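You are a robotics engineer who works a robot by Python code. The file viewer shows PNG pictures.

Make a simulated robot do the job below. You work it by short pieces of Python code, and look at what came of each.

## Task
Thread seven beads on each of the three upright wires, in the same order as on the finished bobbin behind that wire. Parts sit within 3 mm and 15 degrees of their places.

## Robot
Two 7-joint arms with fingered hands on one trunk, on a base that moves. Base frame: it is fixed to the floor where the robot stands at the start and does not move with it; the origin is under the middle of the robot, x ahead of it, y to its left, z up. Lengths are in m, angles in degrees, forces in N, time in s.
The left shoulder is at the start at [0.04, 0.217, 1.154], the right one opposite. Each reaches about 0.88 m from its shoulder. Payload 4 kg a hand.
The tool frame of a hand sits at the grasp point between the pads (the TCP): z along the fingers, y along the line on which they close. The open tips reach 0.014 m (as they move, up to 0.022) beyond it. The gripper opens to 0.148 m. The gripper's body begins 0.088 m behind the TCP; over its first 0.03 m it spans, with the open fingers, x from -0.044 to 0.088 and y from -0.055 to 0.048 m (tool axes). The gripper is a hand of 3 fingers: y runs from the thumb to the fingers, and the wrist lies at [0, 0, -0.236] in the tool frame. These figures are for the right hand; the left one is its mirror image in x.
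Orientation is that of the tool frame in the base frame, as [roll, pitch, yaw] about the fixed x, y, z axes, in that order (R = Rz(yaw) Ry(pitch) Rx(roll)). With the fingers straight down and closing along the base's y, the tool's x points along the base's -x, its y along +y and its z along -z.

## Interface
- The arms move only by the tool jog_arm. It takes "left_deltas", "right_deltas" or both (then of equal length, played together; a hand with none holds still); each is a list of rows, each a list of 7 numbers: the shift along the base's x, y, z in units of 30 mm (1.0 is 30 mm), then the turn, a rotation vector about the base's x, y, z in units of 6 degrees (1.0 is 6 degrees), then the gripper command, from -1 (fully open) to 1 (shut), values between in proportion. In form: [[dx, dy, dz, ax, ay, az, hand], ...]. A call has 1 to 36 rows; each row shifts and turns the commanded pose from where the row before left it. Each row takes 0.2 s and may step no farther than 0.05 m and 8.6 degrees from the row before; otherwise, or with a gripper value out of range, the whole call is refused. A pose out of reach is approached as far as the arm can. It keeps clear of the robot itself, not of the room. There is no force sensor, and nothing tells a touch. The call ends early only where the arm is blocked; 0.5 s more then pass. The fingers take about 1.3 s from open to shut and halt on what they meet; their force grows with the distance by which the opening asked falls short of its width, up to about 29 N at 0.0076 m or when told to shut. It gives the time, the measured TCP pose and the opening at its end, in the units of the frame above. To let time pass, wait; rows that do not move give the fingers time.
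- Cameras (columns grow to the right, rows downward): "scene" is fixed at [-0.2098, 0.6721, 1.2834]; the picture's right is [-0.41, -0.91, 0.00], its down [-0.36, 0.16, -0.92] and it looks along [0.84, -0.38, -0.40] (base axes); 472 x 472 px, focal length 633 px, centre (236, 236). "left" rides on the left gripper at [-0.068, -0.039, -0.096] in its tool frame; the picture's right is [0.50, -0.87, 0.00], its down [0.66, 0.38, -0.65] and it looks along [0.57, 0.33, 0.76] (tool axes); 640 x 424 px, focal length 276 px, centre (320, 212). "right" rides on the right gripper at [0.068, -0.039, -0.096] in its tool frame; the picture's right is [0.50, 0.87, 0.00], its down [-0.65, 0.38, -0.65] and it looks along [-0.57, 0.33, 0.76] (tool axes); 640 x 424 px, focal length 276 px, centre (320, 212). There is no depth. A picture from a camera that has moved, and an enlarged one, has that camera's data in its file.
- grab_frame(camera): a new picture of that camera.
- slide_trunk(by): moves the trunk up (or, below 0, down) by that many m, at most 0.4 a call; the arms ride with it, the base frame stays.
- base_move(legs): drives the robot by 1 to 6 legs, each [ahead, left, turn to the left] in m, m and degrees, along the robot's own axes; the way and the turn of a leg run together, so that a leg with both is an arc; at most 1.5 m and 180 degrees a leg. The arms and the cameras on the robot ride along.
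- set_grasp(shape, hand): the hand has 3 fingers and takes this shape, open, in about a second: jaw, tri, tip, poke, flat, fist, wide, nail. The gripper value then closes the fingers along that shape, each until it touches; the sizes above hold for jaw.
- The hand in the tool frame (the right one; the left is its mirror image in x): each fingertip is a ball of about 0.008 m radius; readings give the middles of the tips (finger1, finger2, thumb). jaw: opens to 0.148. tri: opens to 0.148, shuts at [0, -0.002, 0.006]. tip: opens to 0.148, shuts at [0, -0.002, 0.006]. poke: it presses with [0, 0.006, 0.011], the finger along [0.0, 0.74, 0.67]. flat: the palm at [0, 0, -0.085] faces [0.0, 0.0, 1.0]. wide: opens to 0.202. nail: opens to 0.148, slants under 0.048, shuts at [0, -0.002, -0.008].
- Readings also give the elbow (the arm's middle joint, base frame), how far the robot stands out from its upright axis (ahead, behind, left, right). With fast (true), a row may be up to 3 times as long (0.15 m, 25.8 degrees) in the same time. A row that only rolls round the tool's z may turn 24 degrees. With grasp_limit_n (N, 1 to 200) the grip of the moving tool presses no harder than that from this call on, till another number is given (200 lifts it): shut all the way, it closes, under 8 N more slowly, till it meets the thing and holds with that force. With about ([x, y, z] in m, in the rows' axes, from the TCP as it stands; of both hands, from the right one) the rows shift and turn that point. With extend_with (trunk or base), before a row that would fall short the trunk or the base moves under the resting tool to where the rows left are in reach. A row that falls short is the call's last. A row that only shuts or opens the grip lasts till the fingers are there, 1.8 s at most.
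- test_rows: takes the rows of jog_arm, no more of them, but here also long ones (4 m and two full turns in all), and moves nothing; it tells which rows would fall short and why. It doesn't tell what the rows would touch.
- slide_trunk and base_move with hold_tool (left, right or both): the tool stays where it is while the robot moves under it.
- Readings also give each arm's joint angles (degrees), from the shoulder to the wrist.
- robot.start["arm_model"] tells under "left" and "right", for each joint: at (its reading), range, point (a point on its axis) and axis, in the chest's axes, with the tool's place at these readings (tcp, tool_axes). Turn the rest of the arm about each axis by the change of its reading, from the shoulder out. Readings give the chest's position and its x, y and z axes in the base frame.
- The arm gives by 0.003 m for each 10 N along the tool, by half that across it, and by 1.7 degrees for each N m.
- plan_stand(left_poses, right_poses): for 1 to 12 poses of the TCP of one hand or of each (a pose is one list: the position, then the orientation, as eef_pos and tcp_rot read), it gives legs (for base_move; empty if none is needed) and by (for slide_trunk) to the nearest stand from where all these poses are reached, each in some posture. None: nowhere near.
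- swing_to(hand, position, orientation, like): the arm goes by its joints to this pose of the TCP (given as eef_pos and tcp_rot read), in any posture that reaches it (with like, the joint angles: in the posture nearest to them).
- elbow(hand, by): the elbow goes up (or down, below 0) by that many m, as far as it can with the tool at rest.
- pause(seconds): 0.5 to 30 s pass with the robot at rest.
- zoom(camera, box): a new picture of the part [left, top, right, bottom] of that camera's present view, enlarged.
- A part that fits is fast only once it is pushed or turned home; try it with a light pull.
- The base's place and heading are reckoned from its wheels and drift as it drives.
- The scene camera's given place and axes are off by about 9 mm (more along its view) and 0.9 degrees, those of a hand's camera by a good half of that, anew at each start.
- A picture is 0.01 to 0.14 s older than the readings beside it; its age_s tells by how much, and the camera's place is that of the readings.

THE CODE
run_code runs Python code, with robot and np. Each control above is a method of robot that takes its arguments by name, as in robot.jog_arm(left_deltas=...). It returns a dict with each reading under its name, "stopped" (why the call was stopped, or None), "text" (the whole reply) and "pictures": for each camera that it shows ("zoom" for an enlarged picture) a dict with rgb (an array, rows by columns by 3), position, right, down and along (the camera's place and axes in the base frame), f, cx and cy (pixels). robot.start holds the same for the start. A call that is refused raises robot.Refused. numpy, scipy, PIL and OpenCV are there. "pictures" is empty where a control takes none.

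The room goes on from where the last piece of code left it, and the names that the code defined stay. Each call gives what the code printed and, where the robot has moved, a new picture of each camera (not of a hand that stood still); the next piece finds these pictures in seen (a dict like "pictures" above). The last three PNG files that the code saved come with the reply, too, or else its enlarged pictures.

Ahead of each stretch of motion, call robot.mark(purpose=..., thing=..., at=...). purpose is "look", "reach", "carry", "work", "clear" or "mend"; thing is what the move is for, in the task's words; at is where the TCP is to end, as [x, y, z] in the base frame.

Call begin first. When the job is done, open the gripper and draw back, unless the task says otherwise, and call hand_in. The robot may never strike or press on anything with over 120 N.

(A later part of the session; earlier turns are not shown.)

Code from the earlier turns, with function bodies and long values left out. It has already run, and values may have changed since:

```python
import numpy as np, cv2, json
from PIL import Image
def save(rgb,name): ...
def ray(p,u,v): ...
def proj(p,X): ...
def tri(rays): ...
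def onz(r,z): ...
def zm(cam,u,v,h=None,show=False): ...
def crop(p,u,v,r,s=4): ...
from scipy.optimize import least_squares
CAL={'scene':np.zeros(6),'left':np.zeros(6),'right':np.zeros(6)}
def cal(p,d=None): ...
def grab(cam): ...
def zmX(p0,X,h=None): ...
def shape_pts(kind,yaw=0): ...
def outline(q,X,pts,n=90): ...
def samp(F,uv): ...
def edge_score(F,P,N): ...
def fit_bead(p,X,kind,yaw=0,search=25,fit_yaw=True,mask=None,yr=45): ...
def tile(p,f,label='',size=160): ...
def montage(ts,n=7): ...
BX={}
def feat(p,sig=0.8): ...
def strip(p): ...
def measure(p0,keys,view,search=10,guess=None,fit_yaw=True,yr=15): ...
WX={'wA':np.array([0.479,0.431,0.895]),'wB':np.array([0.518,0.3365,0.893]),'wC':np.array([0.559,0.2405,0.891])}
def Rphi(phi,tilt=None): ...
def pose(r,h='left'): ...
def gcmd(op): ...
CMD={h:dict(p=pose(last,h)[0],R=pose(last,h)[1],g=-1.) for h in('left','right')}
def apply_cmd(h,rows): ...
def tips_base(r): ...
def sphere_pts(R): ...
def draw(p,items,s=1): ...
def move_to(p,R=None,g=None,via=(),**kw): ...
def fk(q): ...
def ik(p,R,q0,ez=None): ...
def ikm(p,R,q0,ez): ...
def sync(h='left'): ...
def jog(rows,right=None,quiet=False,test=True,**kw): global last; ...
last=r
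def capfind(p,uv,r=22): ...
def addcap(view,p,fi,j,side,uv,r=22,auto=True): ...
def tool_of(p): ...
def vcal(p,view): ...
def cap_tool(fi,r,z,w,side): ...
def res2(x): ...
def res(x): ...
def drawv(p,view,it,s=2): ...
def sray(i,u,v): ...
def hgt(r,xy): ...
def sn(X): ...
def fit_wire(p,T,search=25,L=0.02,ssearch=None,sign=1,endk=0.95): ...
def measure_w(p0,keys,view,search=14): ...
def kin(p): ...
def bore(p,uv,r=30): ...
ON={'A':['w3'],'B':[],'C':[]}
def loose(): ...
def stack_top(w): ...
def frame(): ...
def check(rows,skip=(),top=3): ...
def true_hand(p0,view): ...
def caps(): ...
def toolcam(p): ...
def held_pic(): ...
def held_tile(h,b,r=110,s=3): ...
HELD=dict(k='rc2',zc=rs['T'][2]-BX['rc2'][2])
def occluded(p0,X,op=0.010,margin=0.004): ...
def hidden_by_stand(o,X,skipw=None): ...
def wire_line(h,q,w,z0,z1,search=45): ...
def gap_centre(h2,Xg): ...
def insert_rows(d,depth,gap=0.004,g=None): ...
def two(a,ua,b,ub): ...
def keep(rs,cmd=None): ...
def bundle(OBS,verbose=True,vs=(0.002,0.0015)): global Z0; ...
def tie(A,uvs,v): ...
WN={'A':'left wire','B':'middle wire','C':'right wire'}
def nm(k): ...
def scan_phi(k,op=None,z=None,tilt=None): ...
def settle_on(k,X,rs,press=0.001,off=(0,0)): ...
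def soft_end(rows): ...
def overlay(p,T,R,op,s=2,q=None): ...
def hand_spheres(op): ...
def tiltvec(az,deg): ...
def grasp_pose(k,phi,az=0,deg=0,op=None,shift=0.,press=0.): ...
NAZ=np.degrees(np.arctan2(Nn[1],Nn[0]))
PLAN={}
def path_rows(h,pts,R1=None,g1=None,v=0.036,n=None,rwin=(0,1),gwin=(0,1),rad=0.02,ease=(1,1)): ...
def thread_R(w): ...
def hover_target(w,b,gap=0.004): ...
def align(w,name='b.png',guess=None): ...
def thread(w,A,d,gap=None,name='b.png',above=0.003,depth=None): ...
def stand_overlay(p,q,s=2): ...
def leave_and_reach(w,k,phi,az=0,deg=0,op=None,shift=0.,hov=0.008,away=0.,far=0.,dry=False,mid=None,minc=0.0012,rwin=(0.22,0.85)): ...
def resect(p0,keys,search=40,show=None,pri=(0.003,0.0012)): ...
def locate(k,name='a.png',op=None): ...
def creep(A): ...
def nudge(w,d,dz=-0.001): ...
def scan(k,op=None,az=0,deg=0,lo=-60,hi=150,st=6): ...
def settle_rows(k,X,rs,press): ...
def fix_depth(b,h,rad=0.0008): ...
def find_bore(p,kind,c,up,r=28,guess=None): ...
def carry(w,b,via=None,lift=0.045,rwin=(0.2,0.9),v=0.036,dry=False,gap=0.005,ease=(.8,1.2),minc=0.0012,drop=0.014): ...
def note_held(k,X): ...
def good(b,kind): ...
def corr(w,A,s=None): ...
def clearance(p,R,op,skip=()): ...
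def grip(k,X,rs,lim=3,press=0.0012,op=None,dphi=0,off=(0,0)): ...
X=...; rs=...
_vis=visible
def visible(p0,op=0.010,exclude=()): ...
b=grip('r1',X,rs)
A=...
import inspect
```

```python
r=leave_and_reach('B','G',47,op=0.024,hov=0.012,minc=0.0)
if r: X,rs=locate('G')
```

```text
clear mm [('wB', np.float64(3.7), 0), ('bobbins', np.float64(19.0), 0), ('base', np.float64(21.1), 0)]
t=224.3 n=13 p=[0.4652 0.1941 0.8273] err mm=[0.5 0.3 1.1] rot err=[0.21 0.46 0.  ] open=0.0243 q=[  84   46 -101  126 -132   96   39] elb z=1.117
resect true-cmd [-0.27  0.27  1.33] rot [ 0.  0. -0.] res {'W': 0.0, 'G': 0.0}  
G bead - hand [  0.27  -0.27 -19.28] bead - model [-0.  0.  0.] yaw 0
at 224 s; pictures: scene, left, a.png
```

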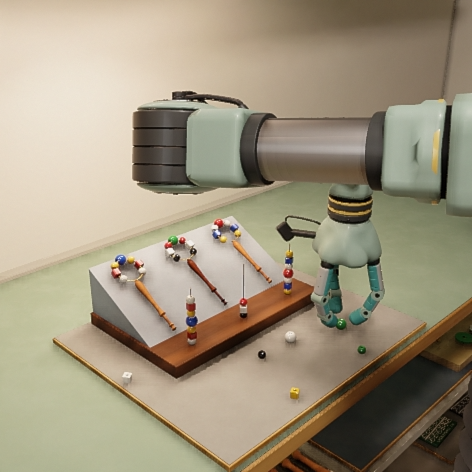

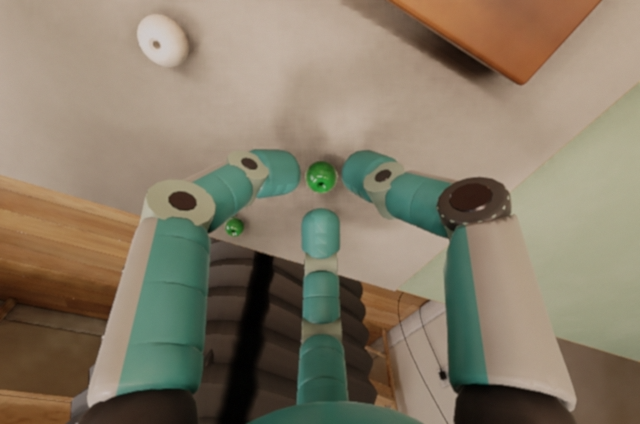

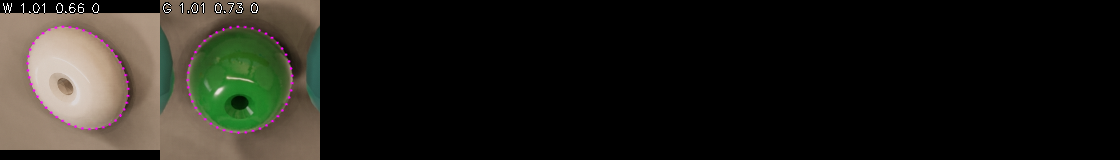

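```python
b=grip('G',X,rs,press=0.0002)
print(good(b,'b'), HELD['c'], b['uv'], b['pred'], b['score'])
```

```text
settle [  0.2  -0.2 -13.5]
t=226.0 n=6 p=[0.4642 0.1942 0.8142] err mm=[-0.7  0.6  1.5] rot err=[0.26 0.25 0.  ] open=0.0162 q=[  82   46 -102  125 -134   95   40] elb z=1.1129
[[-0.014, 0.0071, 0.0053], [0.0116, 0.0075, 0.0053], [0.0004, -0.0145, 0.0047]]
centre in tool [-0.14  0.23  5.62] bore [-0.5  -1.42 -0.53] [337.3 295.5] expected [321.3 307. ] 0.55
CHECK THE GRIP
False [-0.00014367  0.00022728  0.00562194] [337.26592047 295.49447983] [321.26592047 306.99447983] 0.5477225575051661
at 226 s; pictures: scene, left, b.png
```

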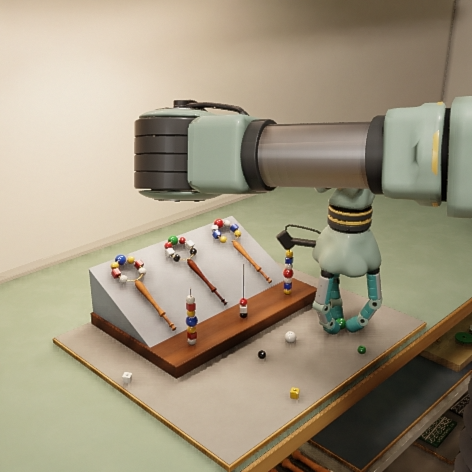

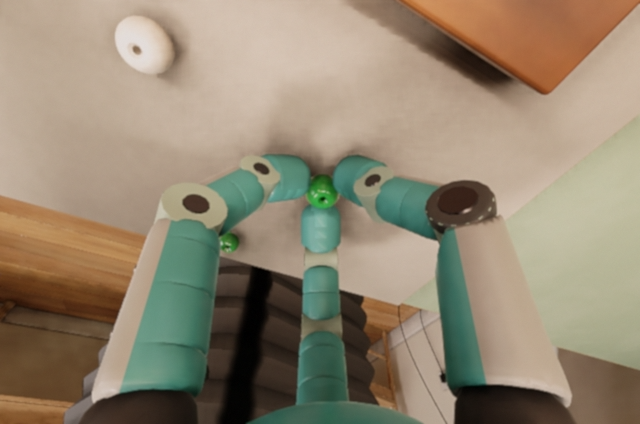

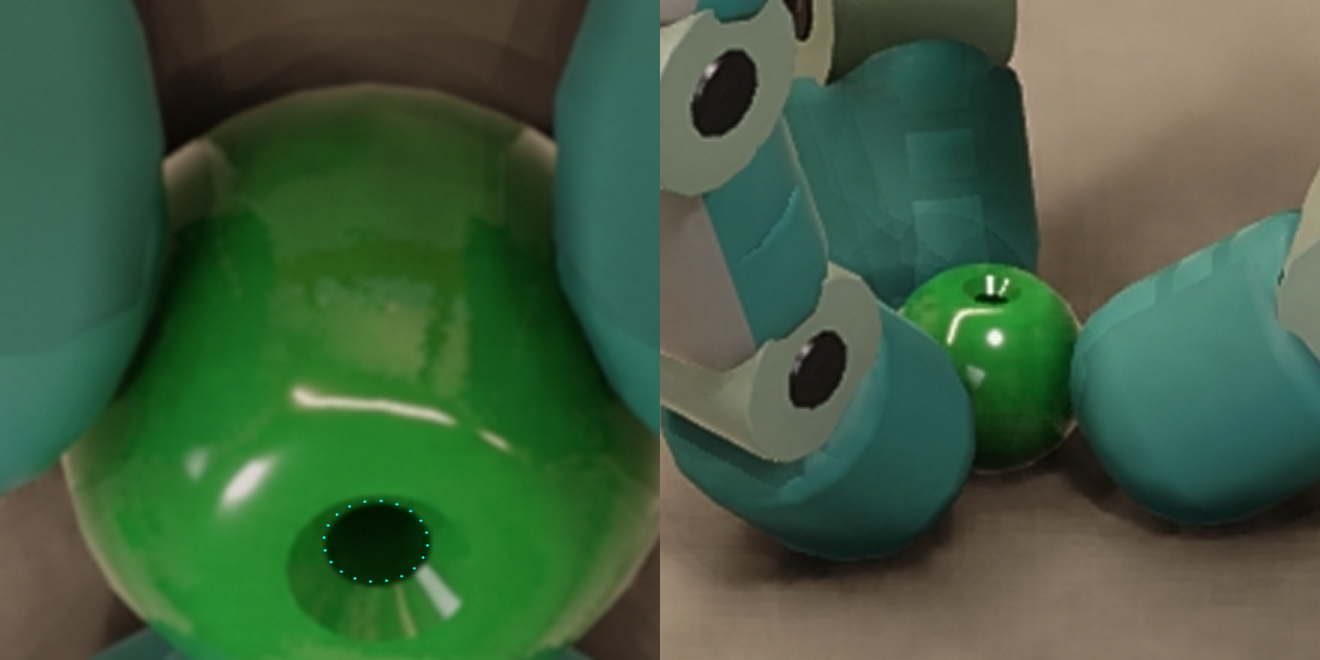

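```python
HELD['c']=np.array([-0.0003,-0.0013,0.0062])
b=find_bore(HELD['h0'],'b',HELD['c'],HELD['up']); HELD['b0']=b; print(b['uv'],b['pred'],b['X']*1e3,b['score'])
r=carry('B',b,dry=True)
p0=CMD['left']['p']; print(p0, hover_target('B',b,0.005))
```

```text
[337.39607691 295.22543622] [337.14607691 293.22543622] [-0.1176511  -1.21810482  0.05      ] 0.5477225575051661
clear mm [('wB', np.float64(9.9), 10), ('wC', np.float64(22.0), 0), ('ramp', np.float64(39.5), 0)]
NOT MOVED 11
[0.46489663 0.19363223 0.81269649] [0.52026436 0.32594401 0.92438615]
at 226 s; pictures: none, as the robot has not moved
```

```python
r=carry('B',b)
if r: A=align('B')
```

```text
clear mm [('wB', np.float64(9.9), 10), ('wC', np.float64(22.0), 0), ('ramp', np.float64(39.5), 0)]
t=228.7 n=11 p=[0.5188 0.3271 0.9228] err mm=[-1.5  1.2 -1.6] rot err=[0.27 0.1  0.1 ] open=0.0162 q=[ 100   61 -102  113 -119  103   -6] elb z=1.1869
[[-0.0119, 0.0069, 0.0054], [0.0116, 0.0075, 0.0053], [0.0004, -0.0145, 0.0047]]
resect true-cmd [-0.43  1.13  0.78] rot [ 0.01  0.   -0.01] res {'wA': 0.0, 'g': 0.1}  
bore uv [338.1 294.2] (at grasp [337.4 295.2]) score 0.55; wire line off 0.34 (0.65); hand-cam lat -0.70 rad 0.25; along scene-right: hand -0.56 slit -2.74 (width 2.9px, wire 0.23); bottom over tip 4.8
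at 229 s; pictures: scene, left, b.png
```

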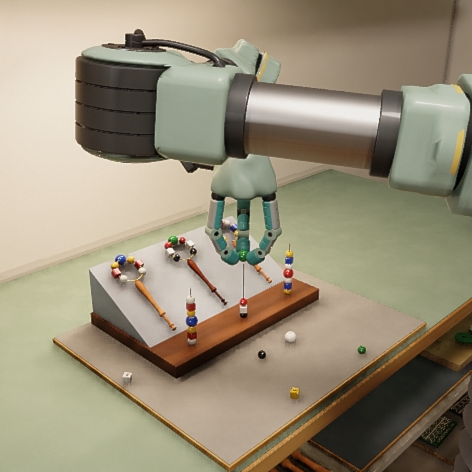

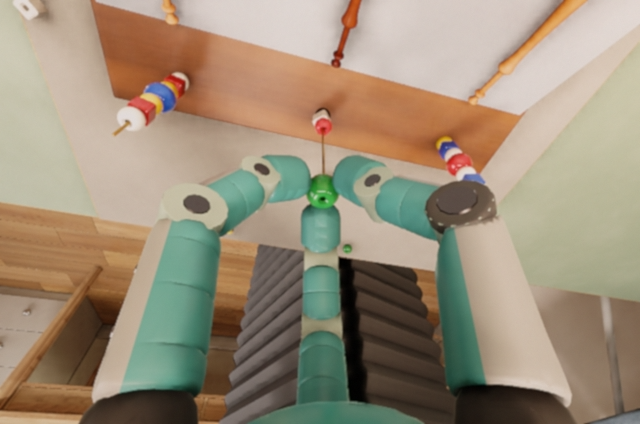

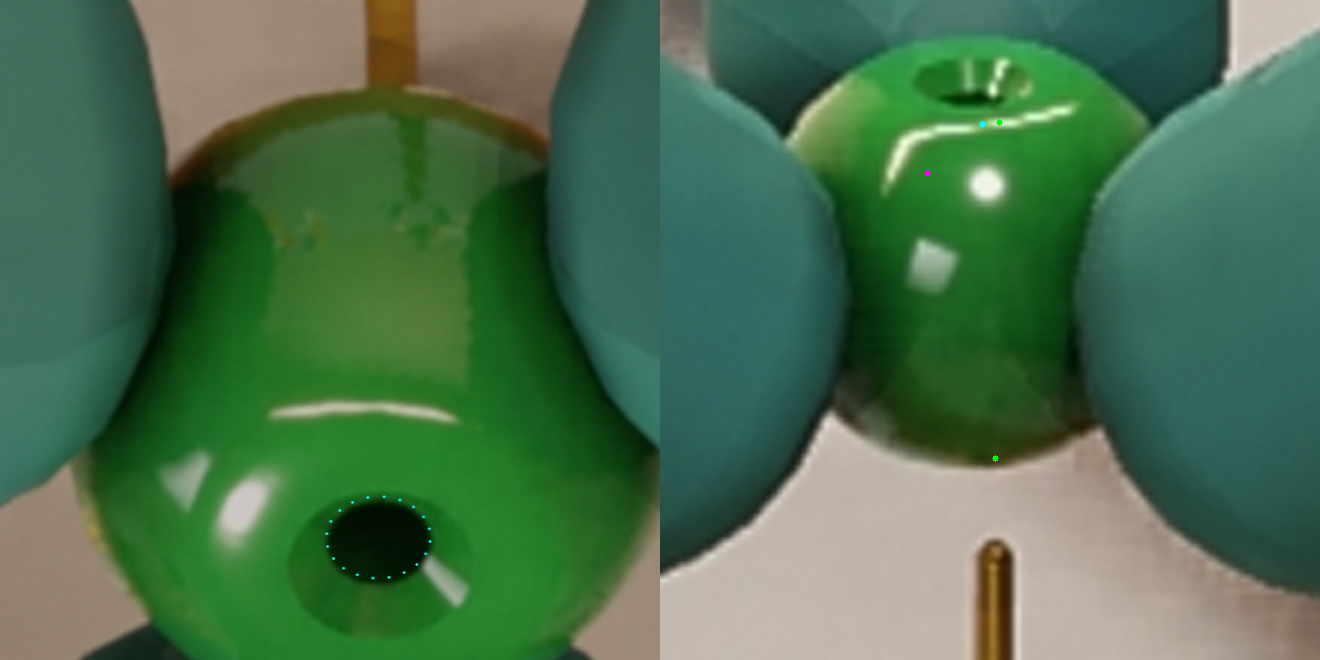

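```python
s=A['s_px'](971,90); print(s, corr('B',A,s))
A['zb']+=0.0007
thread('B',A,corr('B',A,s),above=0.0035)
```

```text
-0.0010835920722957 [0.00027693 0.00093724]
clear mm [('base', np.float64(30.3), 8), ('bobbins', np.float64(30.4), 8), ('ramp', np.float64(38.2), 8)]
shift [-0.28 -0.94] depth 58.7
t=231.0 n=9 p=[0.5186 0.3261 0.8653] err mm=[-1.4  1.1 -0.4] rot err=[0.27 0.1  0.1 ] open=0.0162 q=[  93   61 -104  112 -122   94   -1] elb z=1.1597
[[-0.0119, 0.0069, 0.0054], [0.0116, 0.0075, 0.0053], [0.0004, -0.0145, 0.0047]]
at 231 s; pictures: scene, left, b.png
```

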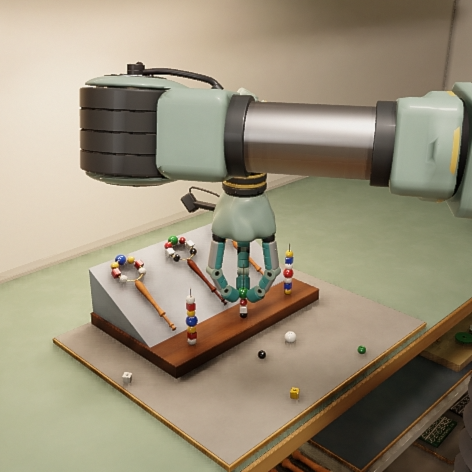

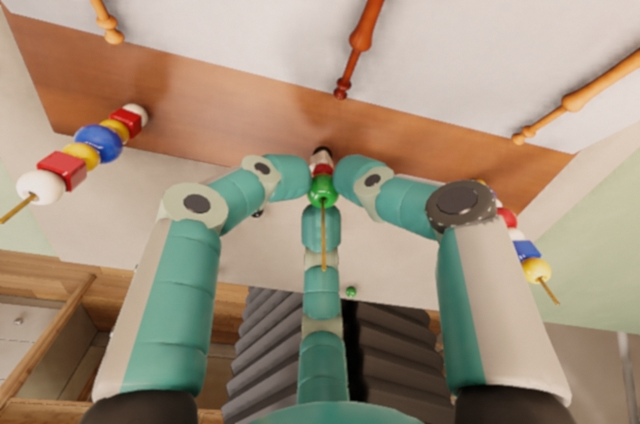

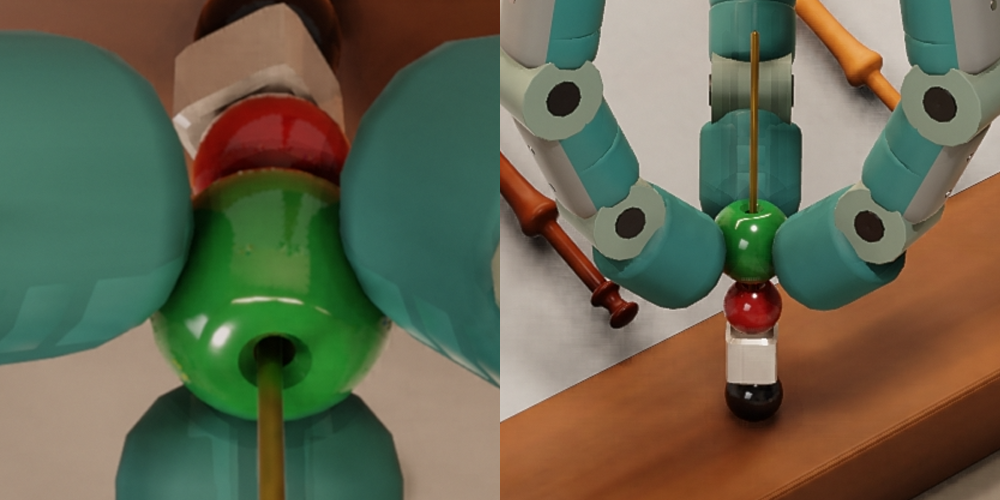

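```python
res=[]
for op in (0.015,0.017):
  for deg in (0,3,4,5,6,7):
    best=[]
    for ph in range(-30,110,3):
        for daz in ((0,) if deg==0 else range(-45,46,15)):
            for sh in (0.0,0.001,0.002):
                az=NAZ-90+daz
                p,R,t=grasp_pose('r2',ph,az,deg,op,sh); c=clearance(p,R,op,['r2']); a=min(c,key=c.get); best.append((round(c[a]*1e3,1),a,ph,daz,sh))
    for sh in (0.0,0.001,0.002):
        bb=sorted([x for x in best if x[4]==sh],reverse=True)[:3]
        print(op,deg,[(float(x[0]),)+x[1:] for x in bb])
U,Nn,O=frame(); print(U,Nn,O,NAZ)
sc=grab('scene'); print(sc.keys())
```

```text
0.015 0 [(-5.0, 'ramp', 108, 0, 0.0), (-5.0, 'ramp', -12, 0, 0.0), (-5.7, 'ramp', -9, 0, 0.0)]
0.015 0 [(-4.2, 'ramp', 108, 0, 0.001), (-4.2, 'ramp', -12, 0, 0.001), (-4.7, 'ramp', -9, 0, 0.001)]
0.015 0 [(-3.3, 'ramp', 108, 0, 0.002), (-3.3, 'ramp', -12, 0, 0.002), (-3.7, 'ramp', -9, 0, 0.002)]
0.015 3 [(-2.7, 'ramp', 108, 15, 0.0), (-2.7, 'ramp', 108, 0, 0.0), (-2.7, 'ramp', -12, 15, 0.0)]
0.015 3 [(-1.7, 'ramp', 108, 0, 0.001), (-1.7, 'ramp', -12, 0, 0.001), (-1.8, 'ramp', 108, 15, 0.001)]
0.015 3 [(-0.7, 'ramp', 108, 0, 0.002), (-0.7, 'ramp', -12, 0, 0.002), (-0.8, 'ramp', 108, 15, 0.002)]
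0.015 4 [(-1.9, 'ramp', 108, 0, 0.0), (-1.9, 'ramp', -12, 0, 0.0), (-2.0, 'ramp', 108, 15, 0.0)]
0.015 4 [(-0.9, 'ramp', 108, 0, 0.001), (-0.9, 'ramp', -12, 0, 0.001), (-1.0, 'ramp', 108, 15, 0.001)]
0.015 4 [(0.1, 'ramp', 108, 0, 0.002), (0.1, 'ramp', -12, 0, 0.002), (-0.1, 'ramp', 108, 15, 0.002)]
0.015 5 [(-1.1, 'ramp', 108, 0, 0.0), (-1.1, 'ramp', -9, 0, 0.0), (-1.1, 'ramp', -12, 0, 0.0)]
0.015 5 [(-0.1, 'ramp', 108, 0, 0.001), (-0.1, 'ramp', -9, 0, 0.001), (-0.1, 'ramp', -12, 0, 0.001)]
0.015 5 [(0.9, 'ramp', 108, 0, 0.002), (0.9, 'ramp', -9, 0, 0.002), (0.9, 'ramp', -12, 0, 0.002)]
0.015 6 [(-0.2, 'ramp', -9, 0, 0.0), (-0.3, 'ramp', 108, 15, 0.0), (-0.3, 'ramp', 108, 0, 0.0)]
0.015 6 [(0.8, 'ramp', -9, 0, 0.001), (0.7, 'ramp', 108, 0, 0.001), (0.7, 'ramp', -12, 0, 0.001)]
0.015 6 [(1.8, 'ramp', -9, 0, 0.002), (1.7, 'ramp', 108, 0, 0.002), (1.7, 'ramp', -12, 0, 0.002)]
0.015 7 [(0.8, 'ramp', -9, 0, 0.0), (0.6, 'ramp', 108, 0, 0.0), (0.6, 'ramp', -9, -15, 0.0)]
0.015 7 [(1.8, 'ramp', -9, 0, 0.001), (1.6, 'ramp', 108, 0, 0.001), (1.6, 'ramp', -9, -15, 0.001)]
0.015 7 [(2.8, 'ramp', -9, 0, 0.002), (2.6, 'ramp', 108, 0, 0.002), (2.6, 'ramp', -9, -15, 0.002)]
0.017 0 [(-5.3, 'ramp', 108, 0, 0.0), (-5.3, 'ramp', -12, 0, 0.0), (-6.1, 'ramp', -9, 0, 0.0)]
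0.017 0 [(-4.3, 'ramp', 108, 0, 0.001), (-4.3, 'ramp', -12, 0, 0.001), (-5.1, 'ramp', -9, 0, 0.001)]
0.017 0 [(-3.5, 'ramp', 108, 0, 0.002), (-3.5, 'ramp', -12, 0, 0.002), (-4.1, 'ramp', -9, 0, 0.002)]
0.017 3 [(-3.1, 'ramp', 108, 0, 0.0), (-3.1, 'ramp', -12, 0, 0.0), (-3.2, 'ramp', 108, 15, 0.0)]
0.017 3 [(-2.1, 'ramp', 108, 0, 0.001), (-2.1, 'ramp', -12, 0, 0.001), (-2.2, 'ramp', 108, 15, 0.001)]
0.017 3 [(-1.1, 'ramp', 108, 0, 0.002), (-1.1, 'ramp', -12, 0, 0.002), (-1.3, 'ramp', 108, 15, 0.002)]
0.017 4 [(-2.3, 'ramp', 108, 0, 0.0), (-2.3, 'ramp', -12, 0, 0.0), (-2.4, 'ramp', 108, 15, 0.0)]
0.017 4 [(-1.3, 'ramp', 108, 0, 0.001), (-1.3, 'ramp', -12, 0, 0.001), (-1.4, 'ramp', 108, 15, 0.001)]
0.017 4 [(-0.3, 'ramp', 108, 0, 0.002), (-0.3, 'ramp', -12, 0, 0.002), (-0.5, 'ramp', 108, 15, 0.002)]
0.017 5 [(-1.5, 'ramp', 108, 15, 0.0), (-1.5, 'ramp', 108, 0, 0.0), (-1.5, 'ramp', -9, 0, 0.0)]
0.017 5 [(-0.5, 'ramp', 108, 0, 0.001), (-0.5, 'ramp', -9, 0, 0.001), (-0.5, 'ramp', -12, 0, 0.001)]
0.017 5 [(0.5, 'ramp', 108, 0, 0.002), (0.5, 'ramp', -9, 0, 0.002), (0.5, 'ramp', -12, 0, 0.002)]
0.017 6 [(-0.6, 'ramp', 108, 0, 0.0), (-0.6, 'ramp', -9, 0, 0.0), (-0.6, 'ramp', -12, 0, 0.0)]
0.017 6 [(0.4, 'ramp', 108, 0, 0.001), (0.4, 'ramp', -9, 0, 0.001), (0.4, 'ramp', -12, 0, 0.001)]
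0.017 6 [(1.4, 'ramp', 108, 0, 0.002), (1.4, 'ramp', -9, 0, 0.002), (1.4, 'ramp', -12, 0, 0.002)]
0.017 7 [(0.4, 'ramp', -9, 0, 0.0), (0.3, 'ramp', 108, 0, 0.0), (0.3, 'ramp', -9, -15, 0.0)]
0.017 7 [(1.4, 'ramp', -9, 0, 0.001), (1.3, 'ramp', 108, 0, 0.001), (1.3, 'ramp', -12, 0, 0.001)]
0.017 7 [(2.4, 'ramp', -9, 0, 0.002), (2.3, 'ramp', 108, 0, 0.002), (2.3, 'ramp', -12, 0, 0.002)]
[-0.36469968  0.9311252 ] [0.9311252  0.36469968] [0.52111806 0.32623584] 21.47252146363106
dict_keys(['position', 'right', 'down', 'along', 'f', 'cx', 'cy', 'age_s', 'rgb', 'cam'])
at 231 s; pictures: none, as the robot has not moved
```

```python
r=leave_and_reach('B','r2',-12,az=NAZ-90,deg=4.5,op=0.016,shift=0.0015,hov=0.012,away=0.0025,far=0.010,minc=0.0,dry=True)
print(HELD.get('k'),ON)
```

```text
clear mm [('wB', np.float64(3.1), 0), ('ramp', np.float64(5.3), 15), ('base', np.float64(9.7), 15)]
NOT MOVED 16 every row is in reach
left fingertips at the last pose, as now bent (base frame): [[0.706, 0.213, 0.823], [0.683, 0.206, 0.823], [0.702, 0.189, 0.821]]
G {'A': ['w3', 'rc2', 'y2', 'B', 'y3', 'rc1', 'w4'], 'B': ['k1', 'wc2', 'r1'], 'C': ['y4', 'bc1', 'w2', 'R', 'w1', 'bc2', 'y1']}
at 231 s; pictures: scene
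```

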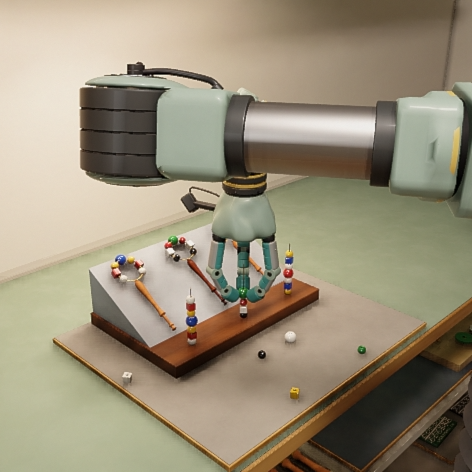

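```python
r=leave_and_reach('B','r2',-12,az=NAZ-90,deg=4.5,op=0.016,shift=0.0015,hov=0.012,away=0.0025,far=0.010,minc=0.0)
if r: X,rs=locate('r2')
```

```text
clear mm [('wB', np.float64(3.1), 0), ('ramp', np.float64(5.3), 15), ('base', np.float64(9.7), 15)]
t=235.7 n=16 p=[0.6984 0.2018 0.8295] err mm=[1.3 0.  1.9] rot err=[0.09 0.06 0.09] open=0.0152 q=[  89   22 -108   60 -112   93  -62] elb z=1.1381
resect true-cmd [0.57 0.59 1.72] rot [-0.    0.04 -0.  ] res {'g': 0.6, 'yc': 0.6, 'r2': 0.1}  
r2 bead - hand [ -2.67   4.72 -23.49] bead - model [-0.01 -0.01  0.  ] yaw 0
at 236 s; pictures: scene, left, a.png
```

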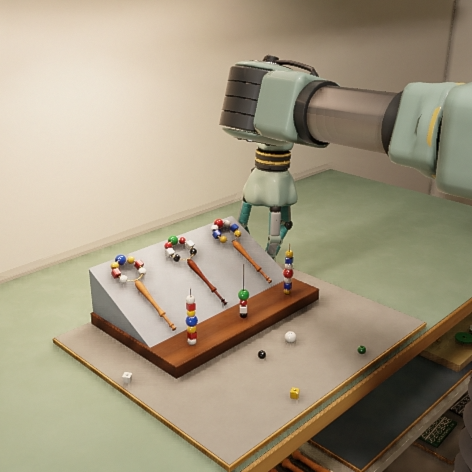

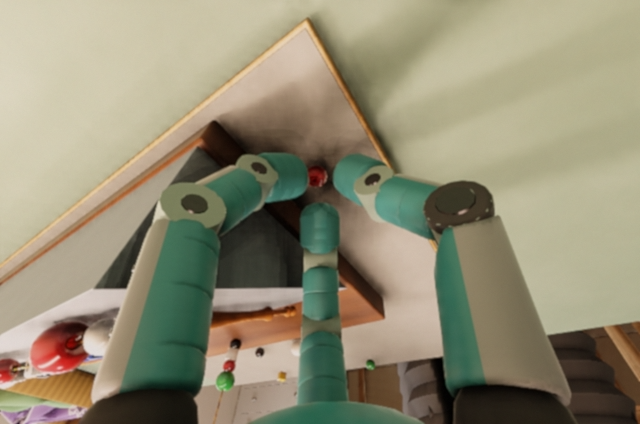

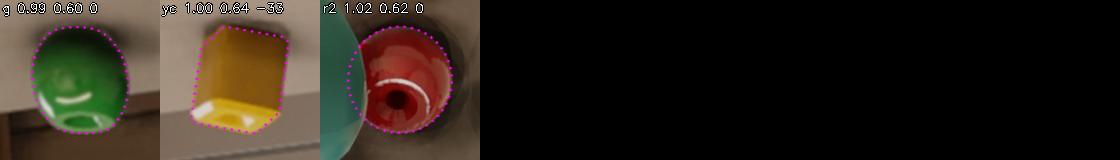

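```python
b=grip('r2',X,rs,press=0.0016)
print(good(b,'s'))
```

```text
settle [ -1.7   2.9 -15.3]
t=238.0 n=6 p=[0.6959 0.2048 0.8144] err mm=[0.5 0.1 2.1] rot err=[ 0.22 -0.    0.29] open=0.0114 q=[  87   22 -107   60 -112   91  -61] elb z=1.1329
[[-0.0096, 0.0051, 0.0051], [0.0102, 0.0056, 0.0046], [0.0004, -0.011, 0.0047]]
centre in tool [-0.42  1.8   7.86] bore [-1.55  0.64  4.05] [307.4 261.1] expected [299.1 277.4] 0.36
CHECK THE GRIP
False
at 238 s; pictures: scene, left, b.png
```

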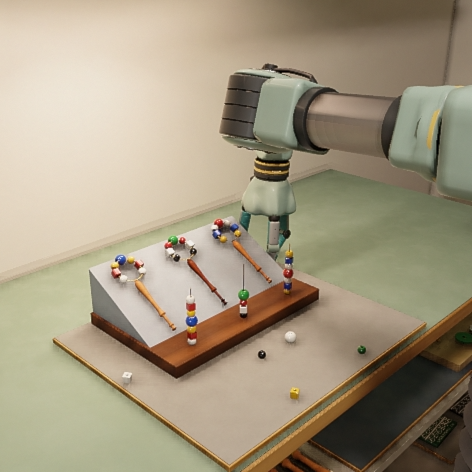

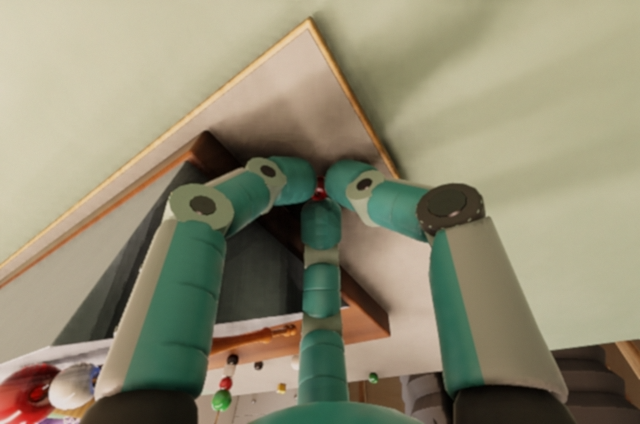

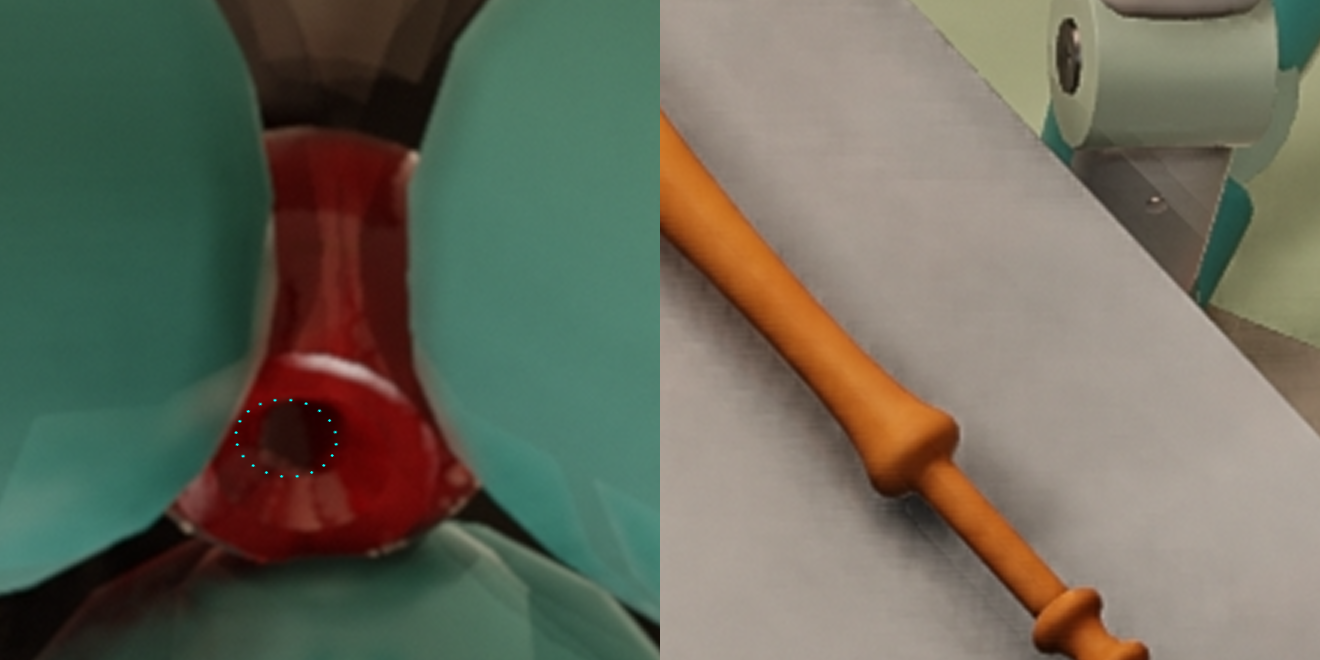

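```python
U,Nn,O=frame(); g=CMD['left']['g']; d=np.r_[-U*0.005,0.0065]
robot.mark(purpose='carry',thing=f"{nm('r2')} to the {WN['B']}",at=(CMD['left']['p']+d).tolist())
rows=[[*map(float,np.r_[-U*a,z]/0.03),0,0,0,g] for a,z in((0.0005,0.002),(0.002,0.0025),(0.0025,0.002))]
r=jog(rows); print(r['left_fingertips'])
HELD['c']=np.array([-0.0004,0.0003,0.0078])
h=held_pic(); b=find_bore(h,'s',HELD['c'],HELD['up']); print(b['uv'],b['pred'],b['X']*1e3,b['score'])
save(np.hstack([held_tile(HELD['h0'],HELD['b0']),held_tile(h,b)]),'b.png')
```

```text
t=239.2 n=3 p=[0.6996 0.2002 0.8189] err mm=[2.3 0.2 0.1] rot err=[0.13 0.28 0.09] open=0.0088 q=[  88   21 -108   59 -112   92  -61] elb z=1.1326
[[-0.0082, 0.0047, 0.0053], [0.0097, 0.0048, 0.0053], [0.0004, -0.011, 0.0047]]
[309.61330692 260.9412149 ] [315.36330692 270.4412149 ] [-1.44676468  0.49915881  4.09921435] 0.3078498665709411
at 239 s; pictures: scene, left, b.png
```

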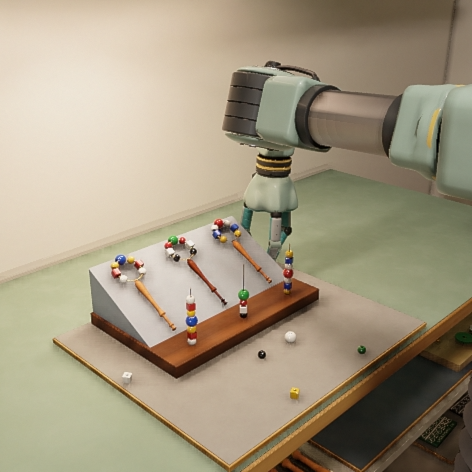

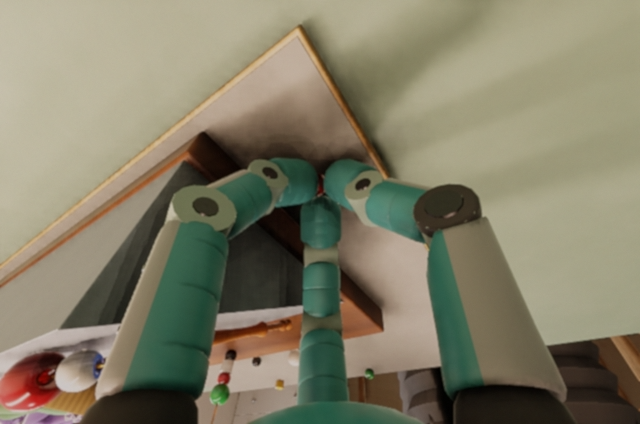

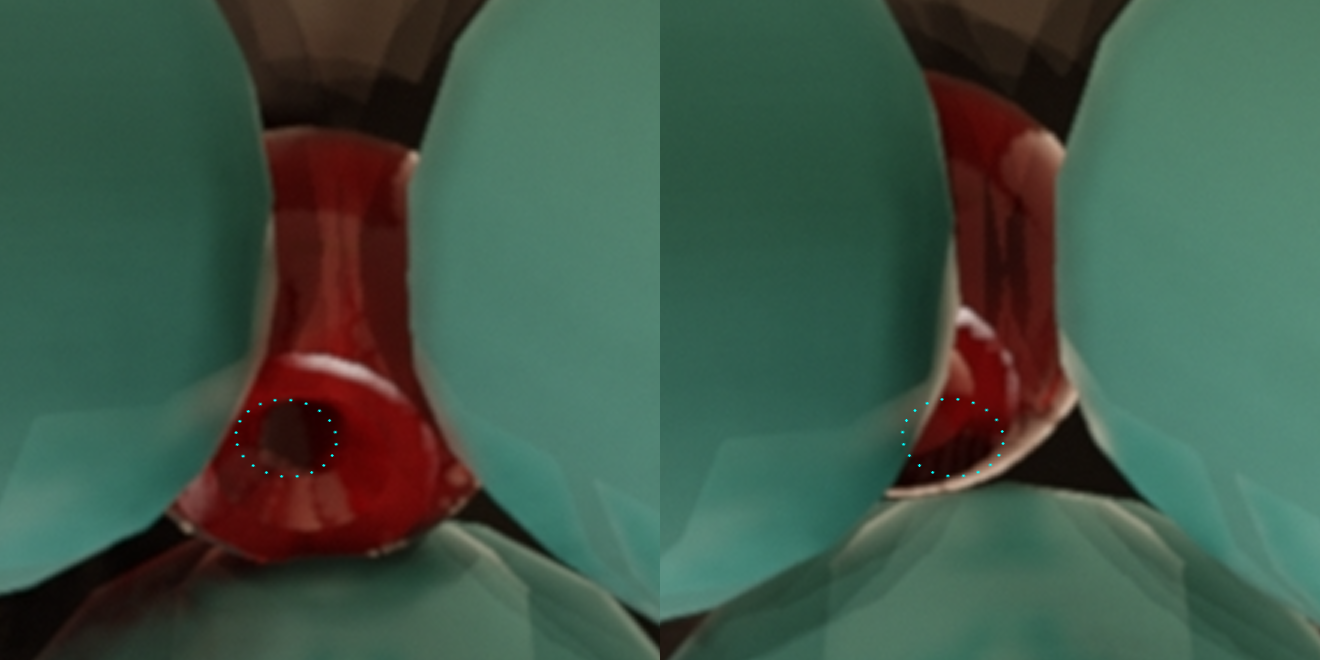

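```python
L=grab('left'); ks=visible(L,0.009,exclude=['r2']); print(ks)
rs=resect(L,ks,search=35)
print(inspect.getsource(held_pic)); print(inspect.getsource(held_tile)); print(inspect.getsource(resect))
h=held_pic(); save(cv2.resize(h['rgb'],None,fx=2,fy=2,interpolation=cv2.INTER_CUBIC),'a.png')
```

```text
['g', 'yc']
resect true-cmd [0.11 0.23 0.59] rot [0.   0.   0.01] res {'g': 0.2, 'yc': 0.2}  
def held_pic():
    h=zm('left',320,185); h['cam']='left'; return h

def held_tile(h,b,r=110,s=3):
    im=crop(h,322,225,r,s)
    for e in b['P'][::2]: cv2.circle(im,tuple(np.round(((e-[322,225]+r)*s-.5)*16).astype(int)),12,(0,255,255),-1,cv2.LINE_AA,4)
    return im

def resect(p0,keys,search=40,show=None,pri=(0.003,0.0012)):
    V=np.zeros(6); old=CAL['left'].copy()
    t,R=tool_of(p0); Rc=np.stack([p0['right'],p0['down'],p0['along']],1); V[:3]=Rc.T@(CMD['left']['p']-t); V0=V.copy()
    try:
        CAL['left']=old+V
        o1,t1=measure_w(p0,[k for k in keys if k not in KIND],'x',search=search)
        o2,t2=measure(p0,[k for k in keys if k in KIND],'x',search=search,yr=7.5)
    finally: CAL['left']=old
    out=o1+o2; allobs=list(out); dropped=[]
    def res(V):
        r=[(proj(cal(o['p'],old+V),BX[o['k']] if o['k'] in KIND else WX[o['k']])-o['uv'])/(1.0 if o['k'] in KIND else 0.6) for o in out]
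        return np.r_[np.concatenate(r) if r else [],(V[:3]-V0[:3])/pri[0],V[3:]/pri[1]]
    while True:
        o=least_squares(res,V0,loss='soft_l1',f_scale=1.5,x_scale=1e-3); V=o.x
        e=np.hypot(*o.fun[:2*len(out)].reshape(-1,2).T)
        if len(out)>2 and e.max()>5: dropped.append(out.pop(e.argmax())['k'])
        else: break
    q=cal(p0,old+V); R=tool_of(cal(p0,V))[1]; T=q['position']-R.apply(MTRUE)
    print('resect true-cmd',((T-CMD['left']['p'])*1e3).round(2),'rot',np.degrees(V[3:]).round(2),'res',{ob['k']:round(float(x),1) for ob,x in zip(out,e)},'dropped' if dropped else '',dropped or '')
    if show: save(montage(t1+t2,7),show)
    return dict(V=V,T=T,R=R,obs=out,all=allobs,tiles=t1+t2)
at 239 s; pictures: a.png
```

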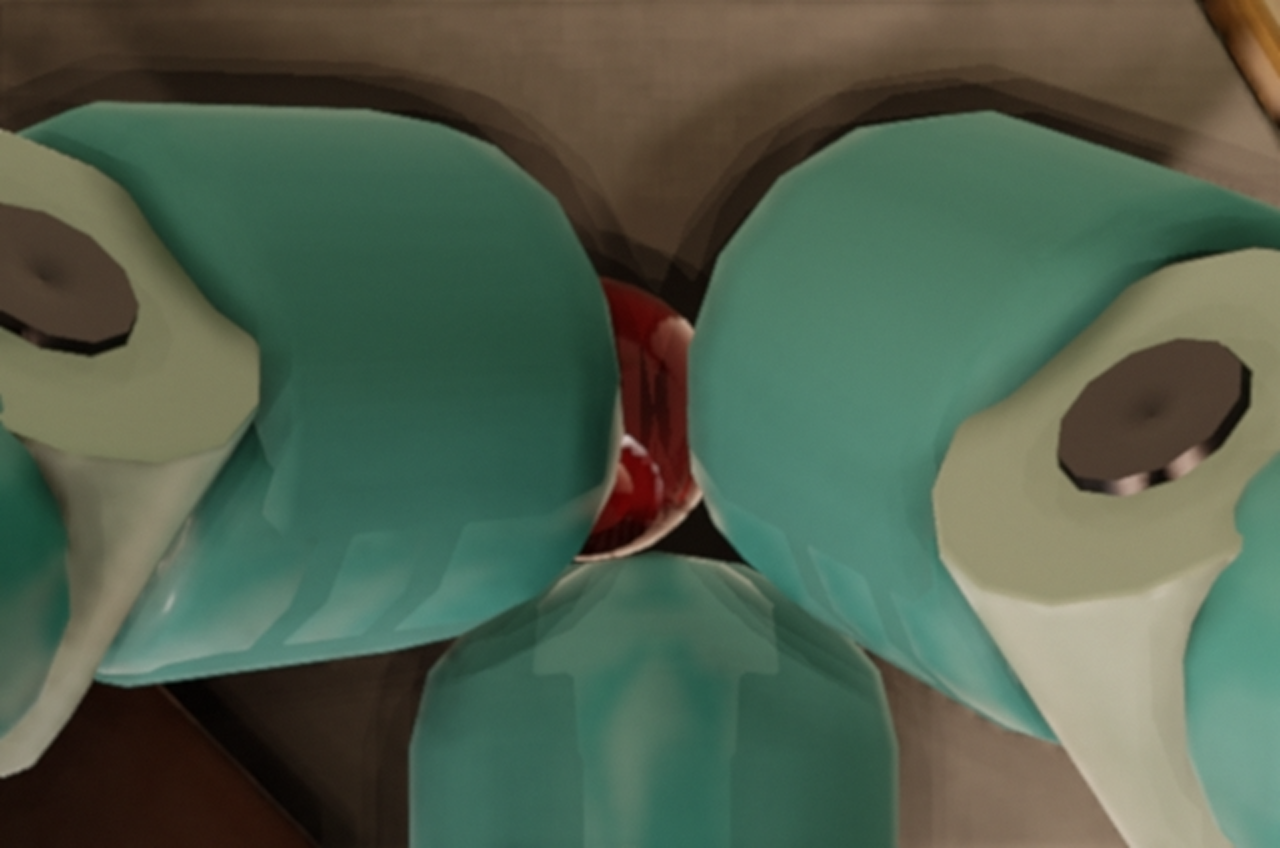

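```python
P=np.array([(601,278),(650,294),(690,325),(700,503),(650,543),(580,561)],float)
o=least_squares(lambda v:np.hypot(*(P-v[:2]).T)-v[2],[577,419,143]); print(o.x,o.fun.round(1))
q=cal(h,CAL['left']+rs['V']); Xn=onz(ray(q,o.x[0]/2,o.x[1]/2),BX['r2'][2])
print('dist by size',0.0055*h['f']/(o.x[2]/2), np.linalg.norm(Xn-q['position']))
print(Xn, (Xn-BX['r2'])*1e3, 's',(Xn[:2]-O)@U,'n',(Xn[:2]-O)@Nn, 'bead-hand',(Xn-rs['T'])*1e3)
old=BX['r2'].copy(); BX['r2']=Xn
for deg in (0,1,2):
  for sh in (0,0.001):
    p,R,t=grasp_pose('r2',-12,NAZ-90,deg,0.016,sh); c=clearance(p,R,0.016,['r2']); print(deg,sh,{k:round(v*1e3,1) for k,v in c.items() if v<0.01})
BX['r2']=old
print(last['left_fingertips'], CMD['left']['p'], rs['T'])
```

```text
[584.4553057  419.05424944 141.60459045] [ 0.4 -0.4 -0.2  1.2 -1.4  0.4]
dist by size 0.128639897496207 0.14130348170478002
[0.69655976 0.20401587 0.80582454] [ 1.50697871 -3.08752983  0.        ] s -0.17778562986346091 n 0.1187846056893568 bead-hand [ -0.79863741   3.75497695 -13.57974579]
0 0 {'base': np.float64(1.0), 'ramp': np.float64(-2.2), 'bobbins': np.float64(7.9)}
0 0.001 {'base': np.float64(2.0), 'ramp': np.float64(-1.3), 'bobbins': np.float64(8.5)}
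1 0 {'base': np.float64(1.5), 'ramp': np.float64(-1.2), 'bobbins': np.float64(9.6)}
1 0.001 {'base': np.float64(2.5), 'ramp': np.float64(-0.3)}
2 0 {'base': np.float64(2.1), 'ramp': np.float64(-0.2)}
2 0.001 {'base': np.float64(3.0), 'ramp': np.float64(0.7)}
[[-0.0082, 0.0047, 0.0053], [0.0097, 0.0048, 0.0053], [0.0004, -0.011, 0.0047]] [0.69725097 0.20002892 0.81881869] [0.6973584  0.20026089 0.81940429]
at 239 s; pictures: none, as the robot has not moved
```

```python
BX['r2']=Xn; HELD.clear()
PLAN.update(k='r2',phi=-12,az=NAZ-90,deg=0.3,op=0.016,shift=0.0008)
pg,R,t=grasp_pose('r2',-12,NAZ-90,0.3,0.016,0.0008)
tgt=pg+np.r_[-U*0.001,0.0058]; print(tgt, CMD['left']['p'])
dp=tgt-CMD['left']['p']; dr=np.degrees((R*CMD['left']['R'].inv()).as_rotvec()); go=gcmd(0.016)
rows=[[0,0,0,0,0,0,go]]+[[*map(float,dp*f/0.03),*map(float,dr*f/6),go] for f in(.4,.4,.2)]
check(rows,skip=['r2'])
robot.mark(purpose='mend',thing=nm('r2'),at=tgt.tolist())
r=jog(rows); print(r['left_fingertips'])
X,rs=locate('r2')
```

```text
[0.69723359 0.20229888 0.8201196 ] [0.69725097 0.20002892 0.81881869]
clear mm [('ramp', np.float64(1.0), 3), ('base', np.float64(5.2), 3), ('bobbins', np.float64(12.6), 3)]
t=241.1 n=4 p=[0.6989 0.2023 0.8198] err mm=[ 1.7  0.  -0.3] rot err=[0.1  0.01 0.3 ] open=0.0152 q=[  87   25 -105   63 -111   89  -60] elb z=1.133
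[[-0.0146, 0.0084, 0.006], [0.0144, 0.0085, 0.0057], [0.0007, -0.0163, 0.0056]]
resect true-cmd [-0.58  0.1   0.42] rot [ 0.02 -0.01  0.07] res {'g': 0.5, 'yc': 0.8, 'r2': 0.1}  
r2 bead - hand [ -0.09   1.63 -14.71] bead - model [0.   0.01 0.  ] yaw 0
at 241 s; pictures: scene, left, a.png
```

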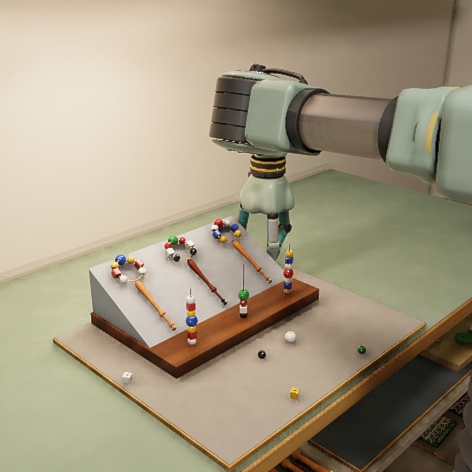

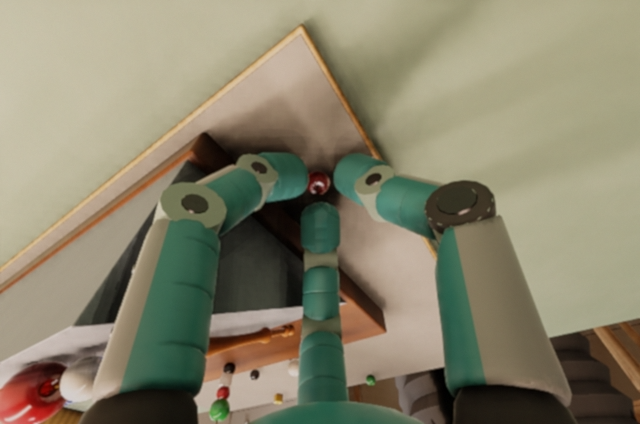

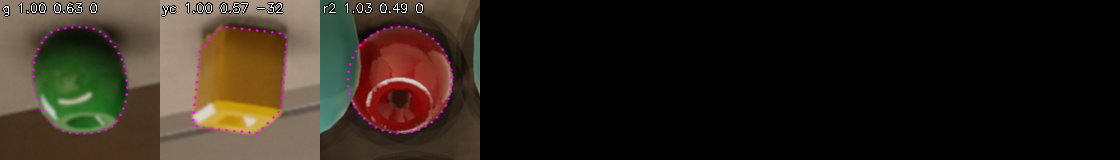

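```python
b=grip('r2',X,rs,press=0.0013)
print(good(b,'s'))
```

```text
settle [ 0.   0.9 -7.5]
t=242.4 n=5 p=[0.6976 0.2042 0.8135] err mm=[0.3 1.  0.9] rot err=[0.17 0.14 0.1 ] open=0.0109 q=[  86   25 -105   62 -111   88  -60] elb z=1.1296
[[-0.0097, 0.0056, 0.0045], [0.0098, 0.0063, 0.0042], [0.0, -0.0124, 0.0046]]
centre in tool [-0.4  -0.94  8.18] bore [-0.4  -0.92  4.48] [331.5 259.9] expected [323.8 258.4] 0.34
True
at 242 s; pictures: scene, left, b.png
```

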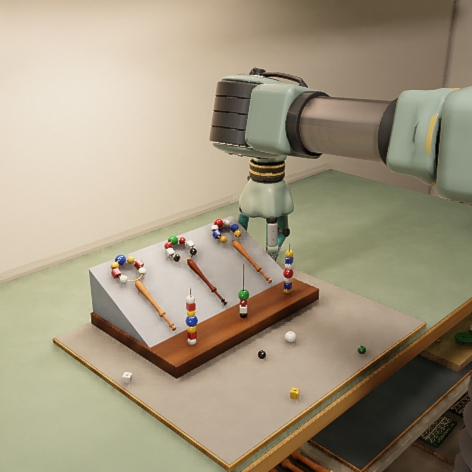

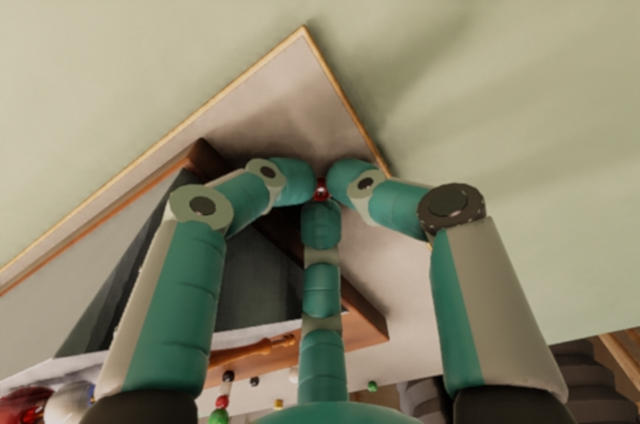

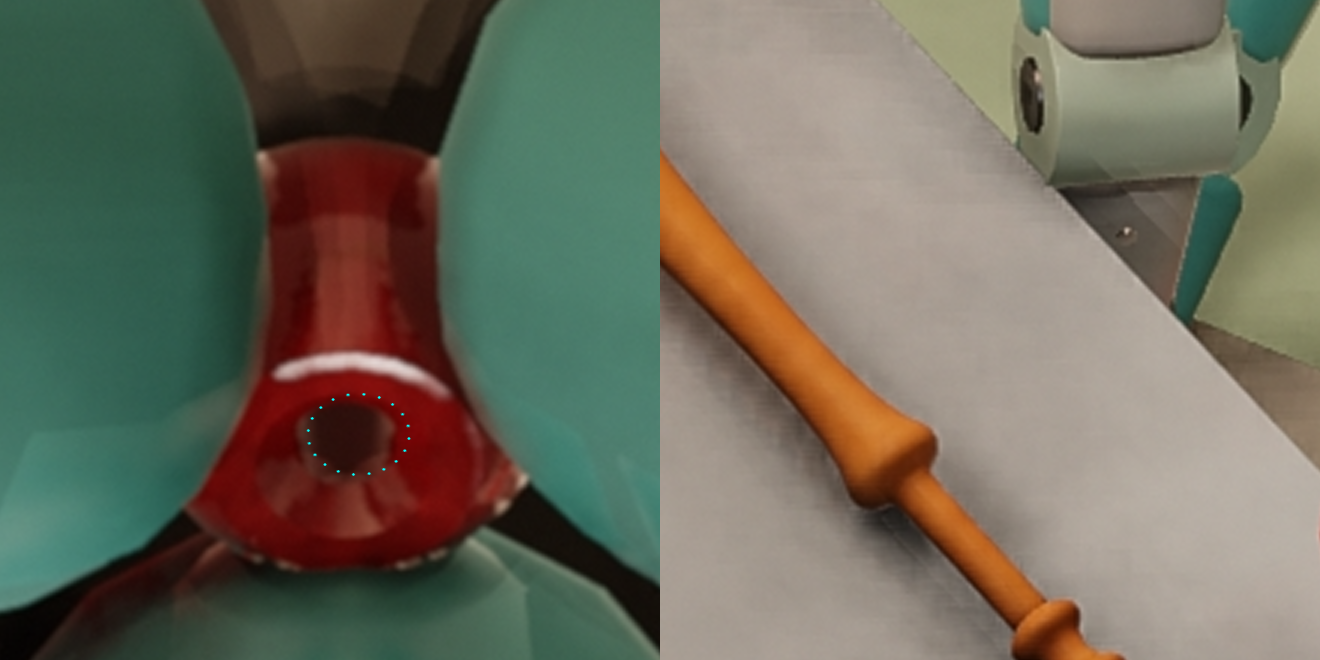

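```python
g=CMD['left']['g']; d=np.r_[-U*0.003,0.007]
robot.mark(purpose='carry',thing=f"{nm('r2')} to the {WN['B']}",at=(CMD['left']['p']+d).tolist())
rows=[[*map(float,np.r_[-U*a,z]/0.03),0,0,0,g] for a,z in((0.0002,0.003),(0.0028,0.004))]
r=jog(rows); print(r['left_fingertips'])
h=held_pic(); b=find_bore(h,'s',HELD['c'],HELD['up']); print(b['uv'],b['pred'],b['X']*1e3,b['score'])
save(np.hstack([held_tile(HELD['h0'],HELD['b0']),held_tile(h,b)]),'b.png')
p0=CMD['left']['p']
via=[p0+np.r_[-U*0.008,0.055],p0+np.r_[-U*0.008-Nn*0.015,0.125]]
carry('B',b,via=via,rwin=(0.3,0.9),v=0.04,dry=True)
```

```text
t=243.2 n=2 p=[0.698  0.2008 0.8184] err mm=[-0.4  0.4 -1.2] rot err=[0.17 0.14 0.3 ] open=0.0108 q=[  87   24 -105   63 -111   89  -60] elb z=1.1315
[[-0.0097, 0.0056, 0.0045], [0.0098, 0.0063, 0.0042], [0.0, -0.0124, 0.0046]]
[321.29425898 256.60806151] [323.79425898 258.35806151] [-0.7996995  -0.21003429  4.93147616] 0.32215675913642433
clear mm [('ramp', np.float64(4.9), 0), ('wB', np.float64(8.3), 13), ('base', np.float64(9.5), 0)]
NOT MOVED 14
at 243 s; pictures: scene, left, b.png
```

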